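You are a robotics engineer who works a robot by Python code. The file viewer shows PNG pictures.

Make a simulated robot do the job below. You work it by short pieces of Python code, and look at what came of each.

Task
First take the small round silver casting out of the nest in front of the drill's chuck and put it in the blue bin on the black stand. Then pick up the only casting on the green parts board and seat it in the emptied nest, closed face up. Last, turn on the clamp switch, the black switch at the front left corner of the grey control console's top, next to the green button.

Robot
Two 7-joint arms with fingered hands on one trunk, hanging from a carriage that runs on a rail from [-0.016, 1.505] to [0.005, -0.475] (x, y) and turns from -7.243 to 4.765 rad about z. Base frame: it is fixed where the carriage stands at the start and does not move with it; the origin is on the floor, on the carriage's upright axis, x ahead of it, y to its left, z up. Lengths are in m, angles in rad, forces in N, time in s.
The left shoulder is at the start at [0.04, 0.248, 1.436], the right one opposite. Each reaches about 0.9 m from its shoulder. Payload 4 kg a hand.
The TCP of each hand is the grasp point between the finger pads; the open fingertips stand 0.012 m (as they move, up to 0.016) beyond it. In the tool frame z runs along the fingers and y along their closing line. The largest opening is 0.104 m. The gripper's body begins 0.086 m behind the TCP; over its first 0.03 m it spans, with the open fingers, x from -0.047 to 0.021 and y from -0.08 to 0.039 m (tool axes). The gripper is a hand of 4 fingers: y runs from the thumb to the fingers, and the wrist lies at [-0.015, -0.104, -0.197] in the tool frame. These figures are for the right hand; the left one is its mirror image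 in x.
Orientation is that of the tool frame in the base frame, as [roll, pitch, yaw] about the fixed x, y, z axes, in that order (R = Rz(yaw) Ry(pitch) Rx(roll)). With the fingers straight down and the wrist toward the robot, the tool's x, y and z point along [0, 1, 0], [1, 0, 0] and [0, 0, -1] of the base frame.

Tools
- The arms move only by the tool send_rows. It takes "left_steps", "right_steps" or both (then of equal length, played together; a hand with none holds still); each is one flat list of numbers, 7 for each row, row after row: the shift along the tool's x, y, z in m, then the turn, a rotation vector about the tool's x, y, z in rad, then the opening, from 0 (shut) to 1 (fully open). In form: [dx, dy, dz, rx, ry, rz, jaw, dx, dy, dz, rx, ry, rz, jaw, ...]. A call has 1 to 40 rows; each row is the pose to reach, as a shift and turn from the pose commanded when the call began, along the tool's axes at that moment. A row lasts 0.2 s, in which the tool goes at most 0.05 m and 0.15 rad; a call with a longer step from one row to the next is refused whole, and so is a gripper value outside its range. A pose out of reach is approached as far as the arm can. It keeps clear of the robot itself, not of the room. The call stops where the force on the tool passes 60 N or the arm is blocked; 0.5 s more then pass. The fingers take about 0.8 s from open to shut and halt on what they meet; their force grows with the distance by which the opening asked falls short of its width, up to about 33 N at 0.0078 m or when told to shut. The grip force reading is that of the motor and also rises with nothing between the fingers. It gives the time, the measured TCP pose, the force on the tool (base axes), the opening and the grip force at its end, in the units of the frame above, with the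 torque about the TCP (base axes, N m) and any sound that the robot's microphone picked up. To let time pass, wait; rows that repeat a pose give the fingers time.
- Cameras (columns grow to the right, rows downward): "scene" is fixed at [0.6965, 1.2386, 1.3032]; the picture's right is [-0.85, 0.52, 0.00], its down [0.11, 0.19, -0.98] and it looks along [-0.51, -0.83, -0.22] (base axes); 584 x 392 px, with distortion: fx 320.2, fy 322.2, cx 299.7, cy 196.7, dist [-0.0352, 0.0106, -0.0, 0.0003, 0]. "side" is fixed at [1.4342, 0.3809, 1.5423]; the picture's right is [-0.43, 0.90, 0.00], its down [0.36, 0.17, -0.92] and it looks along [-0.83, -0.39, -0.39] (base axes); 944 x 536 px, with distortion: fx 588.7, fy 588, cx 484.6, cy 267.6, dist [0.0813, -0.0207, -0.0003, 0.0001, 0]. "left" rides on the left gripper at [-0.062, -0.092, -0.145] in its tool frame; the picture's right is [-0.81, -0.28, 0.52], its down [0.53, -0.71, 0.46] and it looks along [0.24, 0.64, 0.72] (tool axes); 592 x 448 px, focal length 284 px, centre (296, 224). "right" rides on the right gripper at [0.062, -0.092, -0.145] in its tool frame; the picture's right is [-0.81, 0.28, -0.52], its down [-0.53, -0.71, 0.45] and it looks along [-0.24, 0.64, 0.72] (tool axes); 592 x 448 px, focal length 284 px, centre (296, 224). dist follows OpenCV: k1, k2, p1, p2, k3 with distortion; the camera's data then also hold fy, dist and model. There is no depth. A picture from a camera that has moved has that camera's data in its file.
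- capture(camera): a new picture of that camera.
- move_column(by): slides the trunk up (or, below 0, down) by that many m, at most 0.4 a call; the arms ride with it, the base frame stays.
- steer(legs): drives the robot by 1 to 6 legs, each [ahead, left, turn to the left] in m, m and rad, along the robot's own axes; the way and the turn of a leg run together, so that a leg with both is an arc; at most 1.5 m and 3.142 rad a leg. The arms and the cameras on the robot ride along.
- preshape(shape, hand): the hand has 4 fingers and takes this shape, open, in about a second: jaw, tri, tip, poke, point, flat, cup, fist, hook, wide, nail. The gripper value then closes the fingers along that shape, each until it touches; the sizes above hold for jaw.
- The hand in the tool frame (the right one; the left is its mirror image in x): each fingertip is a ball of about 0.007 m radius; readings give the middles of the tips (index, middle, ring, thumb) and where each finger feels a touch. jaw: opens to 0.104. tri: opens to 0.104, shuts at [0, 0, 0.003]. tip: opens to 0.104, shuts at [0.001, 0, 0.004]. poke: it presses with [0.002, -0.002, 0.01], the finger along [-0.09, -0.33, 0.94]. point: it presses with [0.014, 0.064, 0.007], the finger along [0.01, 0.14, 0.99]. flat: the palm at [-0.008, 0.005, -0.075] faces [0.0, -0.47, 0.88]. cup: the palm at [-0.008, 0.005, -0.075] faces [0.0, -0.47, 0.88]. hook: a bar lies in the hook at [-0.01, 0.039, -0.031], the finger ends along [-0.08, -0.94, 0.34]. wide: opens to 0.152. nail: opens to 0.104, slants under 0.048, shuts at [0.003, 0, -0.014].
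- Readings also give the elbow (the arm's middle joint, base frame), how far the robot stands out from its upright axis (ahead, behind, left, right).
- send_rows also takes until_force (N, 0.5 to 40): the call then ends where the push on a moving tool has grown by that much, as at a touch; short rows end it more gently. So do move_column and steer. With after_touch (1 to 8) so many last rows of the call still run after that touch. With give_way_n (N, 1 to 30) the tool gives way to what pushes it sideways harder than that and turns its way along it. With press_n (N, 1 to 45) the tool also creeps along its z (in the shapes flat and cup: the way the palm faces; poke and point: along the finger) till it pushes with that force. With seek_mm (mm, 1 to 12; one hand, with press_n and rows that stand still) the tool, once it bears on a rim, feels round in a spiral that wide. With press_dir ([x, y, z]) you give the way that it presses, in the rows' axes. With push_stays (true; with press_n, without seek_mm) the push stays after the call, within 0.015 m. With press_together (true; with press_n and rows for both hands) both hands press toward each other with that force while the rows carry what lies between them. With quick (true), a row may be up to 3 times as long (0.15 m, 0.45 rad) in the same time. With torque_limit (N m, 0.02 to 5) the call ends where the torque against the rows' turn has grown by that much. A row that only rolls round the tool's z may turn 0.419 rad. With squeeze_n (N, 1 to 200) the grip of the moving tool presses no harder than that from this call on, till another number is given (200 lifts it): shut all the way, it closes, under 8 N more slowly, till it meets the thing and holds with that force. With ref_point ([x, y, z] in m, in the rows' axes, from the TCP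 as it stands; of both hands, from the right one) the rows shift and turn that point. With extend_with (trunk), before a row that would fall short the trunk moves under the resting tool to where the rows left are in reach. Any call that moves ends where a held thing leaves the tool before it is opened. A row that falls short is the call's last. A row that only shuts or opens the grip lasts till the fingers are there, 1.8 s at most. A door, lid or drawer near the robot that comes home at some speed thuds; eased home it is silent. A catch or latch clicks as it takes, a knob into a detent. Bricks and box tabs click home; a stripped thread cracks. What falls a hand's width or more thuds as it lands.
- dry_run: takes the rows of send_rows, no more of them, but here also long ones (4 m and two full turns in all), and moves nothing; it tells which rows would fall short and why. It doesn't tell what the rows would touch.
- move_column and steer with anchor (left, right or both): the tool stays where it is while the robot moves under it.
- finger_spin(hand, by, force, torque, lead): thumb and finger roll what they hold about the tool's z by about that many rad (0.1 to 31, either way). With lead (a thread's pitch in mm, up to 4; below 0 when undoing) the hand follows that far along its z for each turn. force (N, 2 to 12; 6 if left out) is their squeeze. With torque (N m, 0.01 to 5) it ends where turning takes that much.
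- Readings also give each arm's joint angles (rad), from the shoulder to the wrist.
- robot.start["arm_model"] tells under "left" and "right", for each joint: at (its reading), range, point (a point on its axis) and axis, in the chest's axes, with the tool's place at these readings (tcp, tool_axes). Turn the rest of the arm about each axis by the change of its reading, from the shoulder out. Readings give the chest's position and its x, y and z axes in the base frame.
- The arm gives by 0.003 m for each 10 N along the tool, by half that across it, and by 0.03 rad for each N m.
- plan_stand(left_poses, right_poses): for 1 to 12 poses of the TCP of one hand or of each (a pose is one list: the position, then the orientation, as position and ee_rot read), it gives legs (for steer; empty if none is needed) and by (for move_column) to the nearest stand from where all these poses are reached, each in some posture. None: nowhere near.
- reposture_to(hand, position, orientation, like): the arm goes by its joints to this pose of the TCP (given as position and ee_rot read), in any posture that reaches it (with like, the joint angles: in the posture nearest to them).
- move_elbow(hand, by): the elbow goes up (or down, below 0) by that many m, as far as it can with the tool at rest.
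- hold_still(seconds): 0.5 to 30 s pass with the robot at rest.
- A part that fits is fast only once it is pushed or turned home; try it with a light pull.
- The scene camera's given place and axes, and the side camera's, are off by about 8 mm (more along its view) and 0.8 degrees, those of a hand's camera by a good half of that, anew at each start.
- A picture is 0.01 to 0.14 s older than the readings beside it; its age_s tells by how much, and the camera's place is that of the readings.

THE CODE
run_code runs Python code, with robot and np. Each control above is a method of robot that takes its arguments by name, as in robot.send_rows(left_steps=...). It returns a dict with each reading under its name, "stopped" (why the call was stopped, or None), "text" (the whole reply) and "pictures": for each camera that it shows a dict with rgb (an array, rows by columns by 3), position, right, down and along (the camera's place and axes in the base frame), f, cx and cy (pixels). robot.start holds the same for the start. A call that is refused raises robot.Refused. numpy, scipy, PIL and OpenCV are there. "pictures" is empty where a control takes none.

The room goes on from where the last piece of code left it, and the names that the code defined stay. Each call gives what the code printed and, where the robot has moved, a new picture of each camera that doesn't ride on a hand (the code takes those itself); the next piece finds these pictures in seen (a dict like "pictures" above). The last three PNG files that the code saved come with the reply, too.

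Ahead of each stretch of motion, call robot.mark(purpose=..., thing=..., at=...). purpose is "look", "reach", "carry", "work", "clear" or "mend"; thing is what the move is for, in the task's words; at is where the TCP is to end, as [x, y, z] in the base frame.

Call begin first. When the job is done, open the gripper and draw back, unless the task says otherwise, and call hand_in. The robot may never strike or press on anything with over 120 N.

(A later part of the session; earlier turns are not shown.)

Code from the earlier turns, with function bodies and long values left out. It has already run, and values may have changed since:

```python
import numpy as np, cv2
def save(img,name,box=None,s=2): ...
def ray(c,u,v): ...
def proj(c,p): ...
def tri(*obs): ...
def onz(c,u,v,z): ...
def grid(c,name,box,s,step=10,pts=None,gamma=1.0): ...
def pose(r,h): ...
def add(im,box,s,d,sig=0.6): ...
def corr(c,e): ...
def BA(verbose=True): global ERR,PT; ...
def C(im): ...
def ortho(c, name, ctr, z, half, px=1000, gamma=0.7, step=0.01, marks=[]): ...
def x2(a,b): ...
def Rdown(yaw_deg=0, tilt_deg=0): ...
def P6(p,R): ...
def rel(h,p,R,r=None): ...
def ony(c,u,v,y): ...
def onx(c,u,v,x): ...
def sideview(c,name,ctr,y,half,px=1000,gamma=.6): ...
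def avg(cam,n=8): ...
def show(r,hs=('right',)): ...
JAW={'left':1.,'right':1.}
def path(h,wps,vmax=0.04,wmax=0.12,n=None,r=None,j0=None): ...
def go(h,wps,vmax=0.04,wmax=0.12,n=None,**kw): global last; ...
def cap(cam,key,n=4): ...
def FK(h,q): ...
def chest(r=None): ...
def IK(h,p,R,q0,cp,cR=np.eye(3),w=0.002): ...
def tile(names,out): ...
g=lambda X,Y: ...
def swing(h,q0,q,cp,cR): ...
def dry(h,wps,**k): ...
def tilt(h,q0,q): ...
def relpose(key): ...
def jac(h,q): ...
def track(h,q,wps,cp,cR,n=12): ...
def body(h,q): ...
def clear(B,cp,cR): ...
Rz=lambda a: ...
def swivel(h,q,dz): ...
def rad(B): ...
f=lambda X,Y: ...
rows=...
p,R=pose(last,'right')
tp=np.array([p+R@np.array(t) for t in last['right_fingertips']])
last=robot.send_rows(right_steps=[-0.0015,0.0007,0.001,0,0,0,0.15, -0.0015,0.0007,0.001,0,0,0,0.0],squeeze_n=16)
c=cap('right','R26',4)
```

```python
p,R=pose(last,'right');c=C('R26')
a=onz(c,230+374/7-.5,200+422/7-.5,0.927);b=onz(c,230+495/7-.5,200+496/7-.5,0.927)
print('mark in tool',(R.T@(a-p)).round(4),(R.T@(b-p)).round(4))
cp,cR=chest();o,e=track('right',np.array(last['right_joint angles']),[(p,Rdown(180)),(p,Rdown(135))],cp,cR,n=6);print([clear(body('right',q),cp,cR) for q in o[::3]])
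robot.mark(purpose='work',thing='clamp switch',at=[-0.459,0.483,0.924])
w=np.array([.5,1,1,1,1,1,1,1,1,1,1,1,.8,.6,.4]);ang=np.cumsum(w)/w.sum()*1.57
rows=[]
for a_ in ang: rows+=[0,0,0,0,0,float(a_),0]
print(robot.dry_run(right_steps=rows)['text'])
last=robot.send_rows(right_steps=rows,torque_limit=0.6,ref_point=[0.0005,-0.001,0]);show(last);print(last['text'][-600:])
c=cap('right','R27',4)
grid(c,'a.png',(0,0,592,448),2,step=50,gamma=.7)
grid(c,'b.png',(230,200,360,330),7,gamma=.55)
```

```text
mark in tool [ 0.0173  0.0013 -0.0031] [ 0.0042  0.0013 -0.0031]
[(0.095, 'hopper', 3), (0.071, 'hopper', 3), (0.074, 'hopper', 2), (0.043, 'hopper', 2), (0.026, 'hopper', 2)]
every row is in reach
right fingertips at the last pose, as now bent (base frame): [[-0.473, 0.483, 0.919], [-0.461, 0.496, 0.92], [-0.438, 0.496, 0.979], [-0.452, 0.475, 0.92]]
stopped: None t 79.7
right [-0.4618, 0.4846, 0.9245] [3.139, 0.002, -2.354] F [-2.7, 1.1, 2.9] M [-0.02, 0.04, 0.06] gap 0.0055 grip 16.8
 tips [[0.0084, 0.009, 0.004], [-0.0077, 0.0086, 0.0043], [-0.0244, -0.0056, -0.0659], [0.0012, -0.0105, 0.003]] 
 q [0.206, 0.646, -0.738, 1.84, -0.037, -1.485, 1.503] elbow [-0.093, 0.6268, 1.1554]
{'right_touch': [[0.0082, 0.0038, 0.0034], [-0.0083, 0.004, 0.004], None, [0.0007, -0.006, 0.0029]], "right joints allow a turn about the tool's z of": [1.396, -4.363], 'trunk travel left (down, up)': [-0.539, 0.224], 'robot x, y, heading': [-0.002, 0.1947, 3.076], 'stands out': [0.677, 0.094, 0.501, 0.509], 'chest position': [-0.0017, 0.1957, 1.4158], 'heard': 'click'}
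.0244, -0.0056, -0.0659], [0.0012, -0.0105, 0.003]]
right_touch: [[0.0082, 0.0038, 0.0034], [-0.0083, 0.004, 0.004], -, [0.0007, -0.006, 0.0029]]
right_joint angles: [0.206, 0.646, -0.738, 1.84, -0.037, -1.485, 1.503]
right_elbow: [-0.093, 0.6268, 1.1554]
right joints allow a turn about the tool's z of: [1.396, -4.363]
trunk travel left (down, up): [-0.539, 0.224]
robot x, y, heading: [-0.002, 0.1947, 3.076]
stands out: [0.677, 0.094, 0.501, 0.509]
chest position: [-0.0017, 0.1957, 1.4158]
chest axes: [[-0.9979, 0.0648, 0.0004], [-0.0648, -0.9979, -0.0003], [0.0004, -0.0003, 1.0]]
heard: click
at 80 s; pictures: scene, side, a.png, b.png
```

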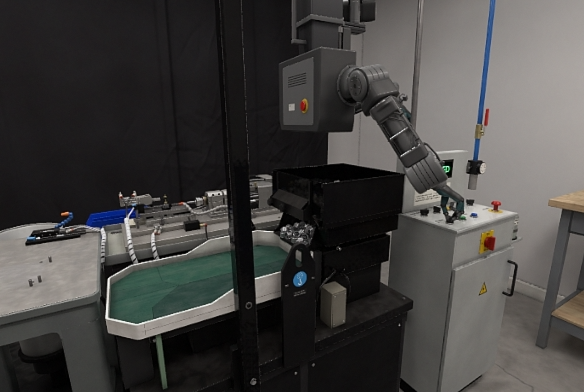

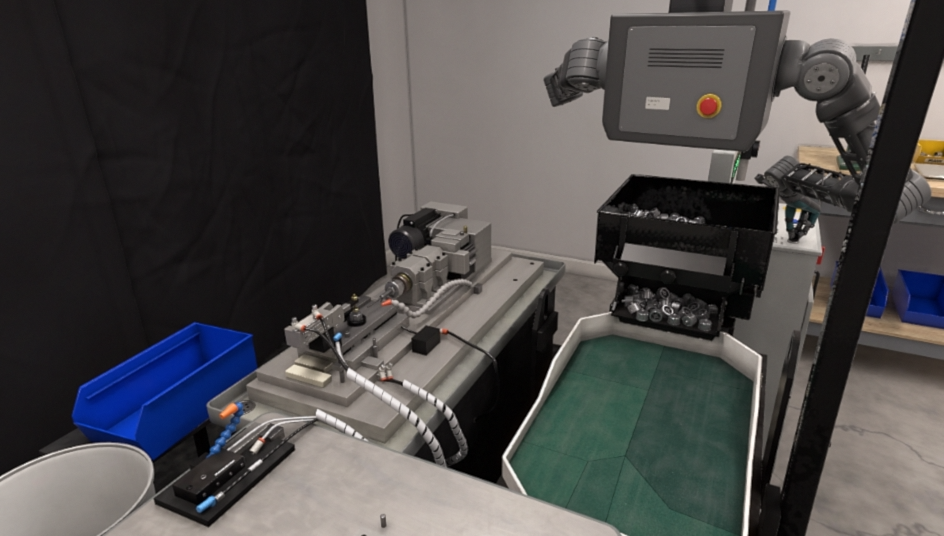

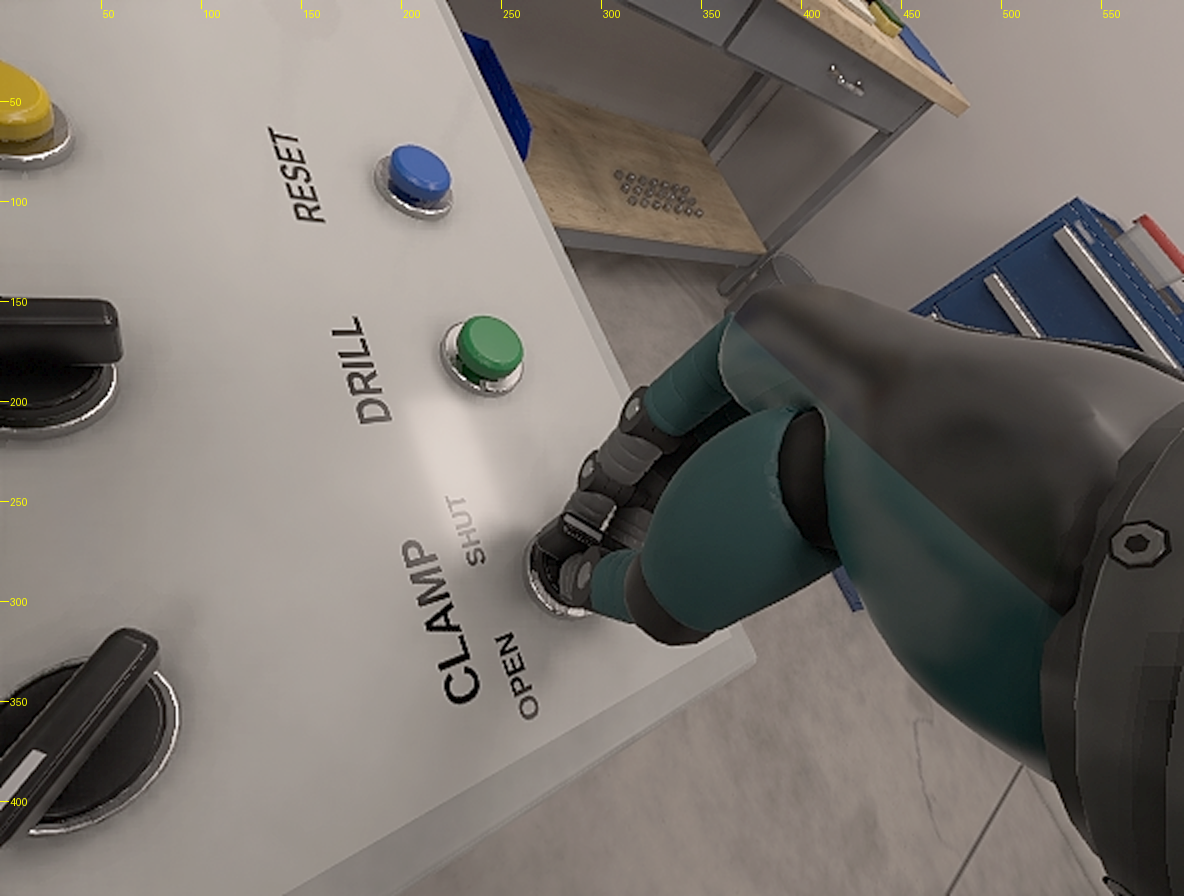

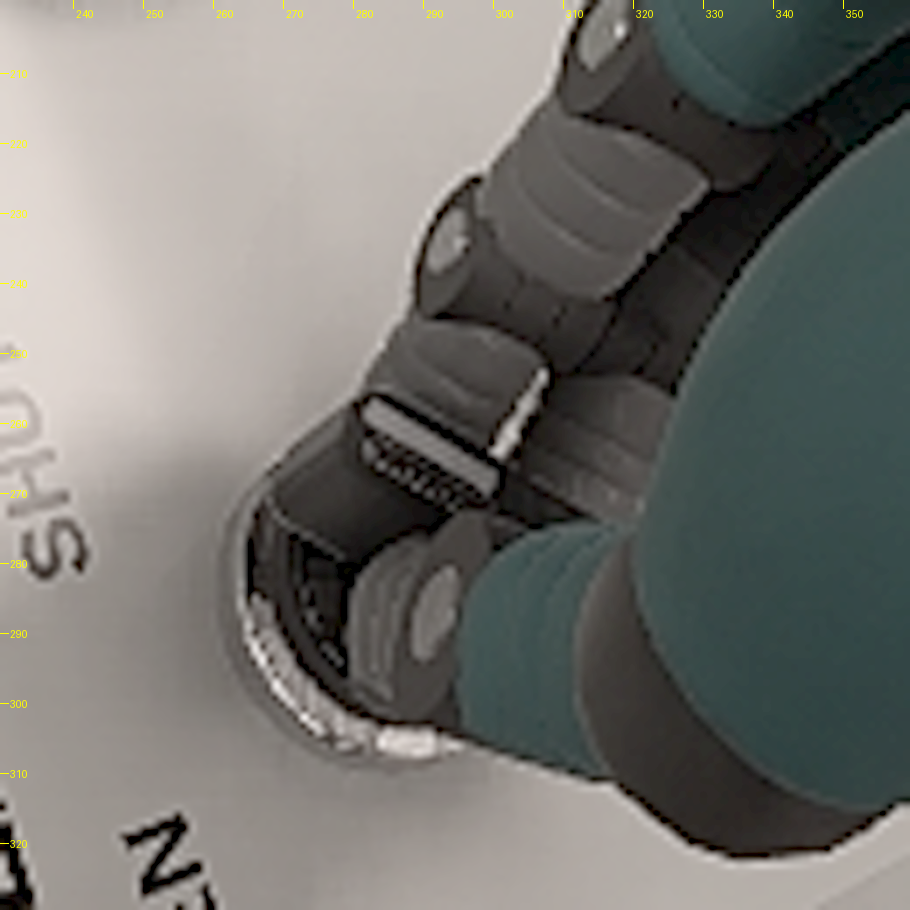

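```python
robot.mark(purpose='clear',thing='clamp switch',at=[-0.44,0.56,1.08])
p,R=pose(last,'right')
wps=[((p[0],p[1],0.96),Rdown(135),.35),((-0.455,0.505,1.02),Rdown(152),.7),((-0.44,0.56,1.08),Rdown(178),1.)]
o,e=track('right',np.array(last['right_joint angles']),wps,cp,cR,n=6);print([clear(body('right',q),cp,cR) for q in o[::3]])
rows=[0,0,0,0,0,0,0.28]+path('right',wps,vmax=0.03,j0=.28)
t=robot.dry_run(right_steps=rows)['text'];print(t)
if t.startswith('every'):
    last=robot.send_rows(right_steps=rows);JAW['right']=1;show(last,('right','left'))
    c=cap('right','R28',4);grid(c,'t0.png',(0,0,592,448),2,step=50,gamma=.7)
    s2=cap('scene','sc28',8);s1=cap('side','sd28',8)
    grid(s2,'t1.png',(400,150,520,260),7,gamma=.8,step=20);grid(s1,'t2.png',(300,270,400,350),9,gamma=.5,step=20);tile(['t1.png','t2.png'],'b.png')
    ortho(c,'c.png',(-0.53,0.42),0.901,0.15,step=.02,gamma=.7)
    grid(c,'a.png',(0,0,592,448),2,step=50,gamma=.7)
```

```text
[(0.025, 'hopper', 2), (0.03, 'hopper', 2), (0.037, 'hopper', 2), (0.06, 'hopper', 2), (0.087, 'panel', 3), (0.113, 'hopper', 3), (0.131, 'hopper', 3)]
every row is in reach
right fingertips at the last pose, as now bent (base frame): [[-0.448, 0.553, 1.074], [-0.446, 0.569, 1.074], [-0.432, 0.585, 1.144], [-0.428, 0.559, 1.075]]
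stopped: None t 83.3
right [-0.4373, 0.561, 1.0801] [3.141, -0.001, -1.606] F [0.7, -1.3, -0.2] M [-0.02, 0.03, 0.0] gap 0.0985 grip 0.1
 tips [[0.0095, 0.0592, 0.0028], [-0.0087, 0.0591, 0.0044], [-0.0253, -0.0073, -0.0566], [0.0001, -0.0589, 0.0025]] 
 q [0.112, 1.361, -0.466, 2.206, 0.7, -0.956, 0.885] elbow [-0.0414, 0.7634, 1.3394]
left [-0.6122, 0.0825, 1.2488] [3.14, -0.001, -1.471] F [0.4, 0.5, -0.4] M [0.02, -0.01, 0.0] gap 0.1037 grip 0.0
 tips [[-0.0059, 0.0579, 0.0025], [0.0114, 0.0583, 0.0039], [0.0282, 0.0601, -0.0002], [-0.0002, -0.0585, 0.0024]] 
 q [1.197, 0.644, -1.038, 1.805, 0.738, -1.642, 1.073] elbow [-0.3319, -0.2071, 1.3339]
{"right joints allow a turn about the tool's z of": [1.222, -3.665], 'trunk travel left (down, up)': [-0.539, 0.224], 'robot x, y, heading': [-0.002, 0.1946, 3.076], 'stands out': [0.677, 0.094, 0.501, 0.64], 'chest position': [-0.0014, 0.1954, 1.4161]}
at 83 s; pictures: scene, side, b.png, c.png, a.png
```

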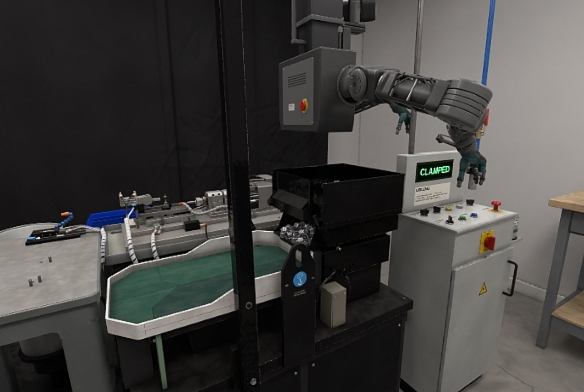

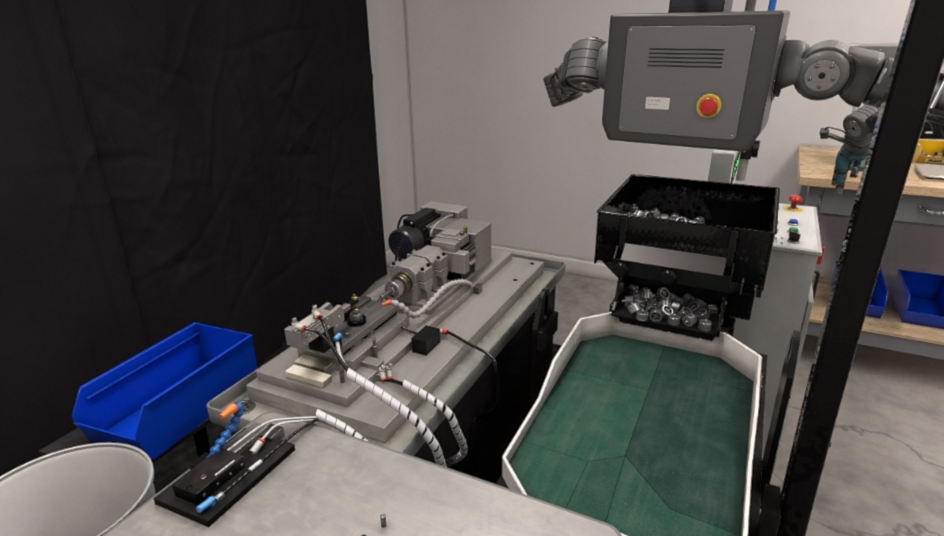

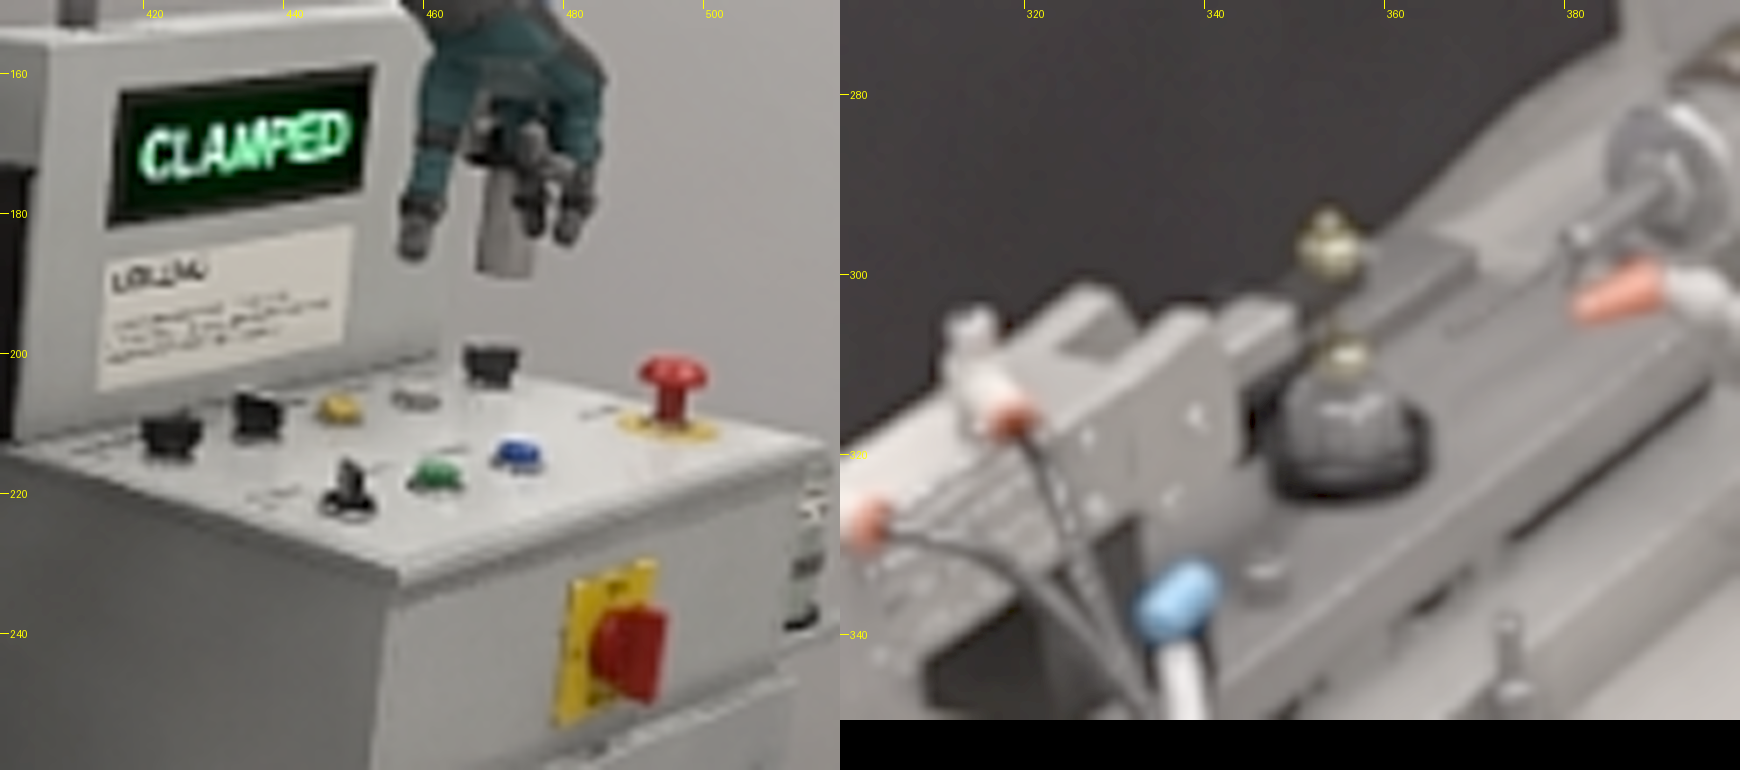

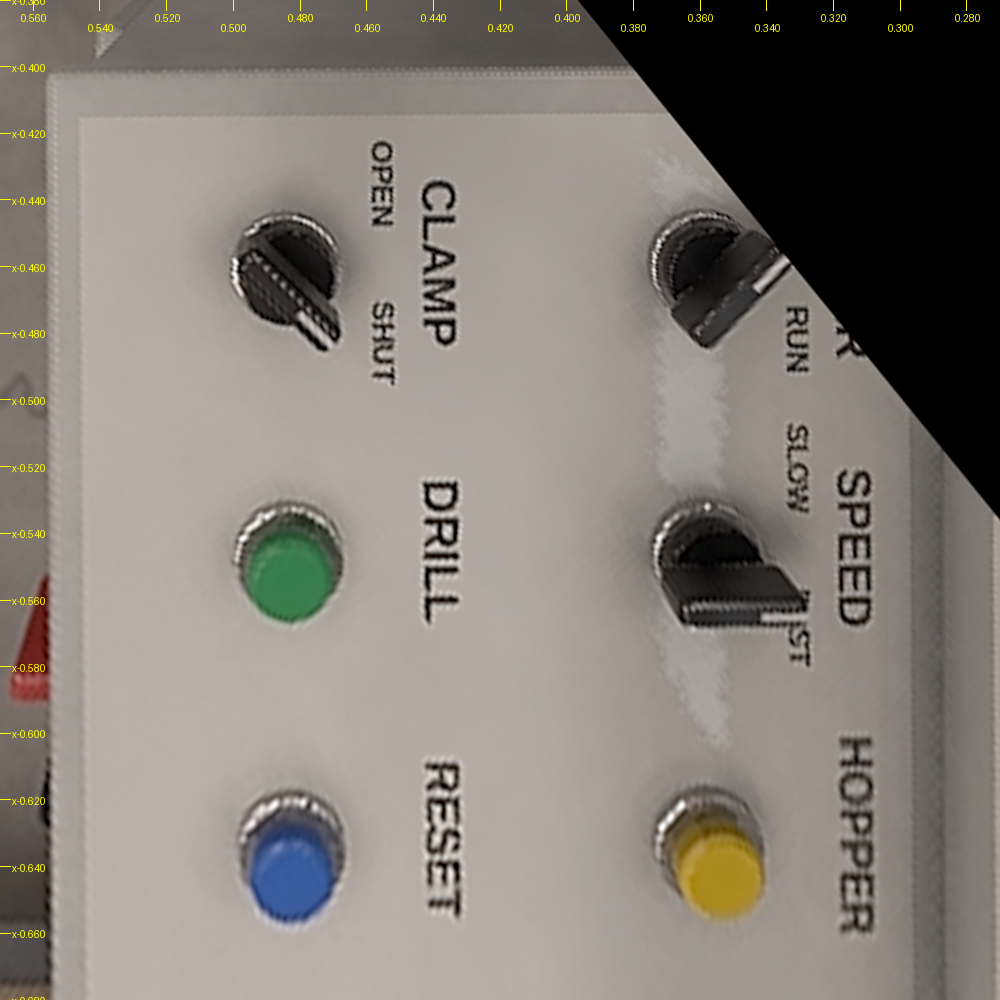

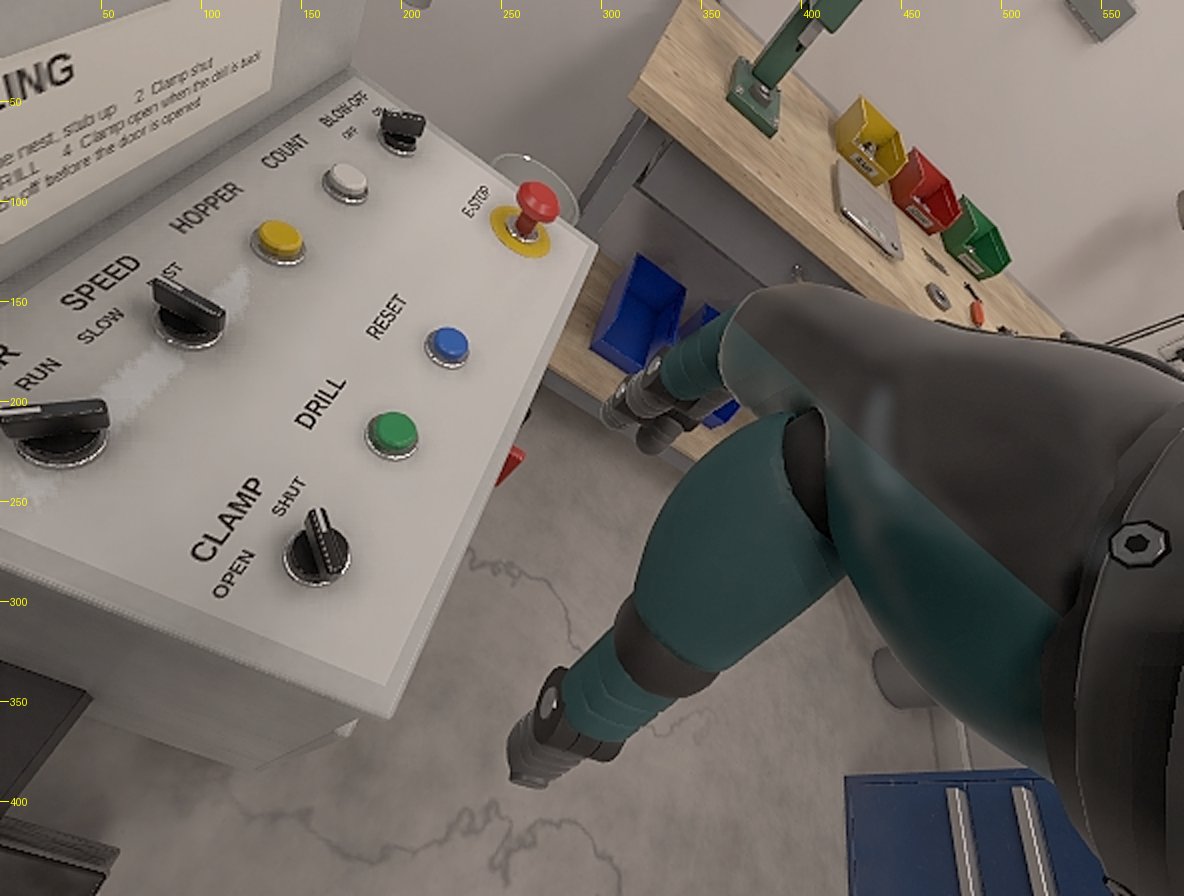

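Request:
hand_in()

```text
Handed in.
```

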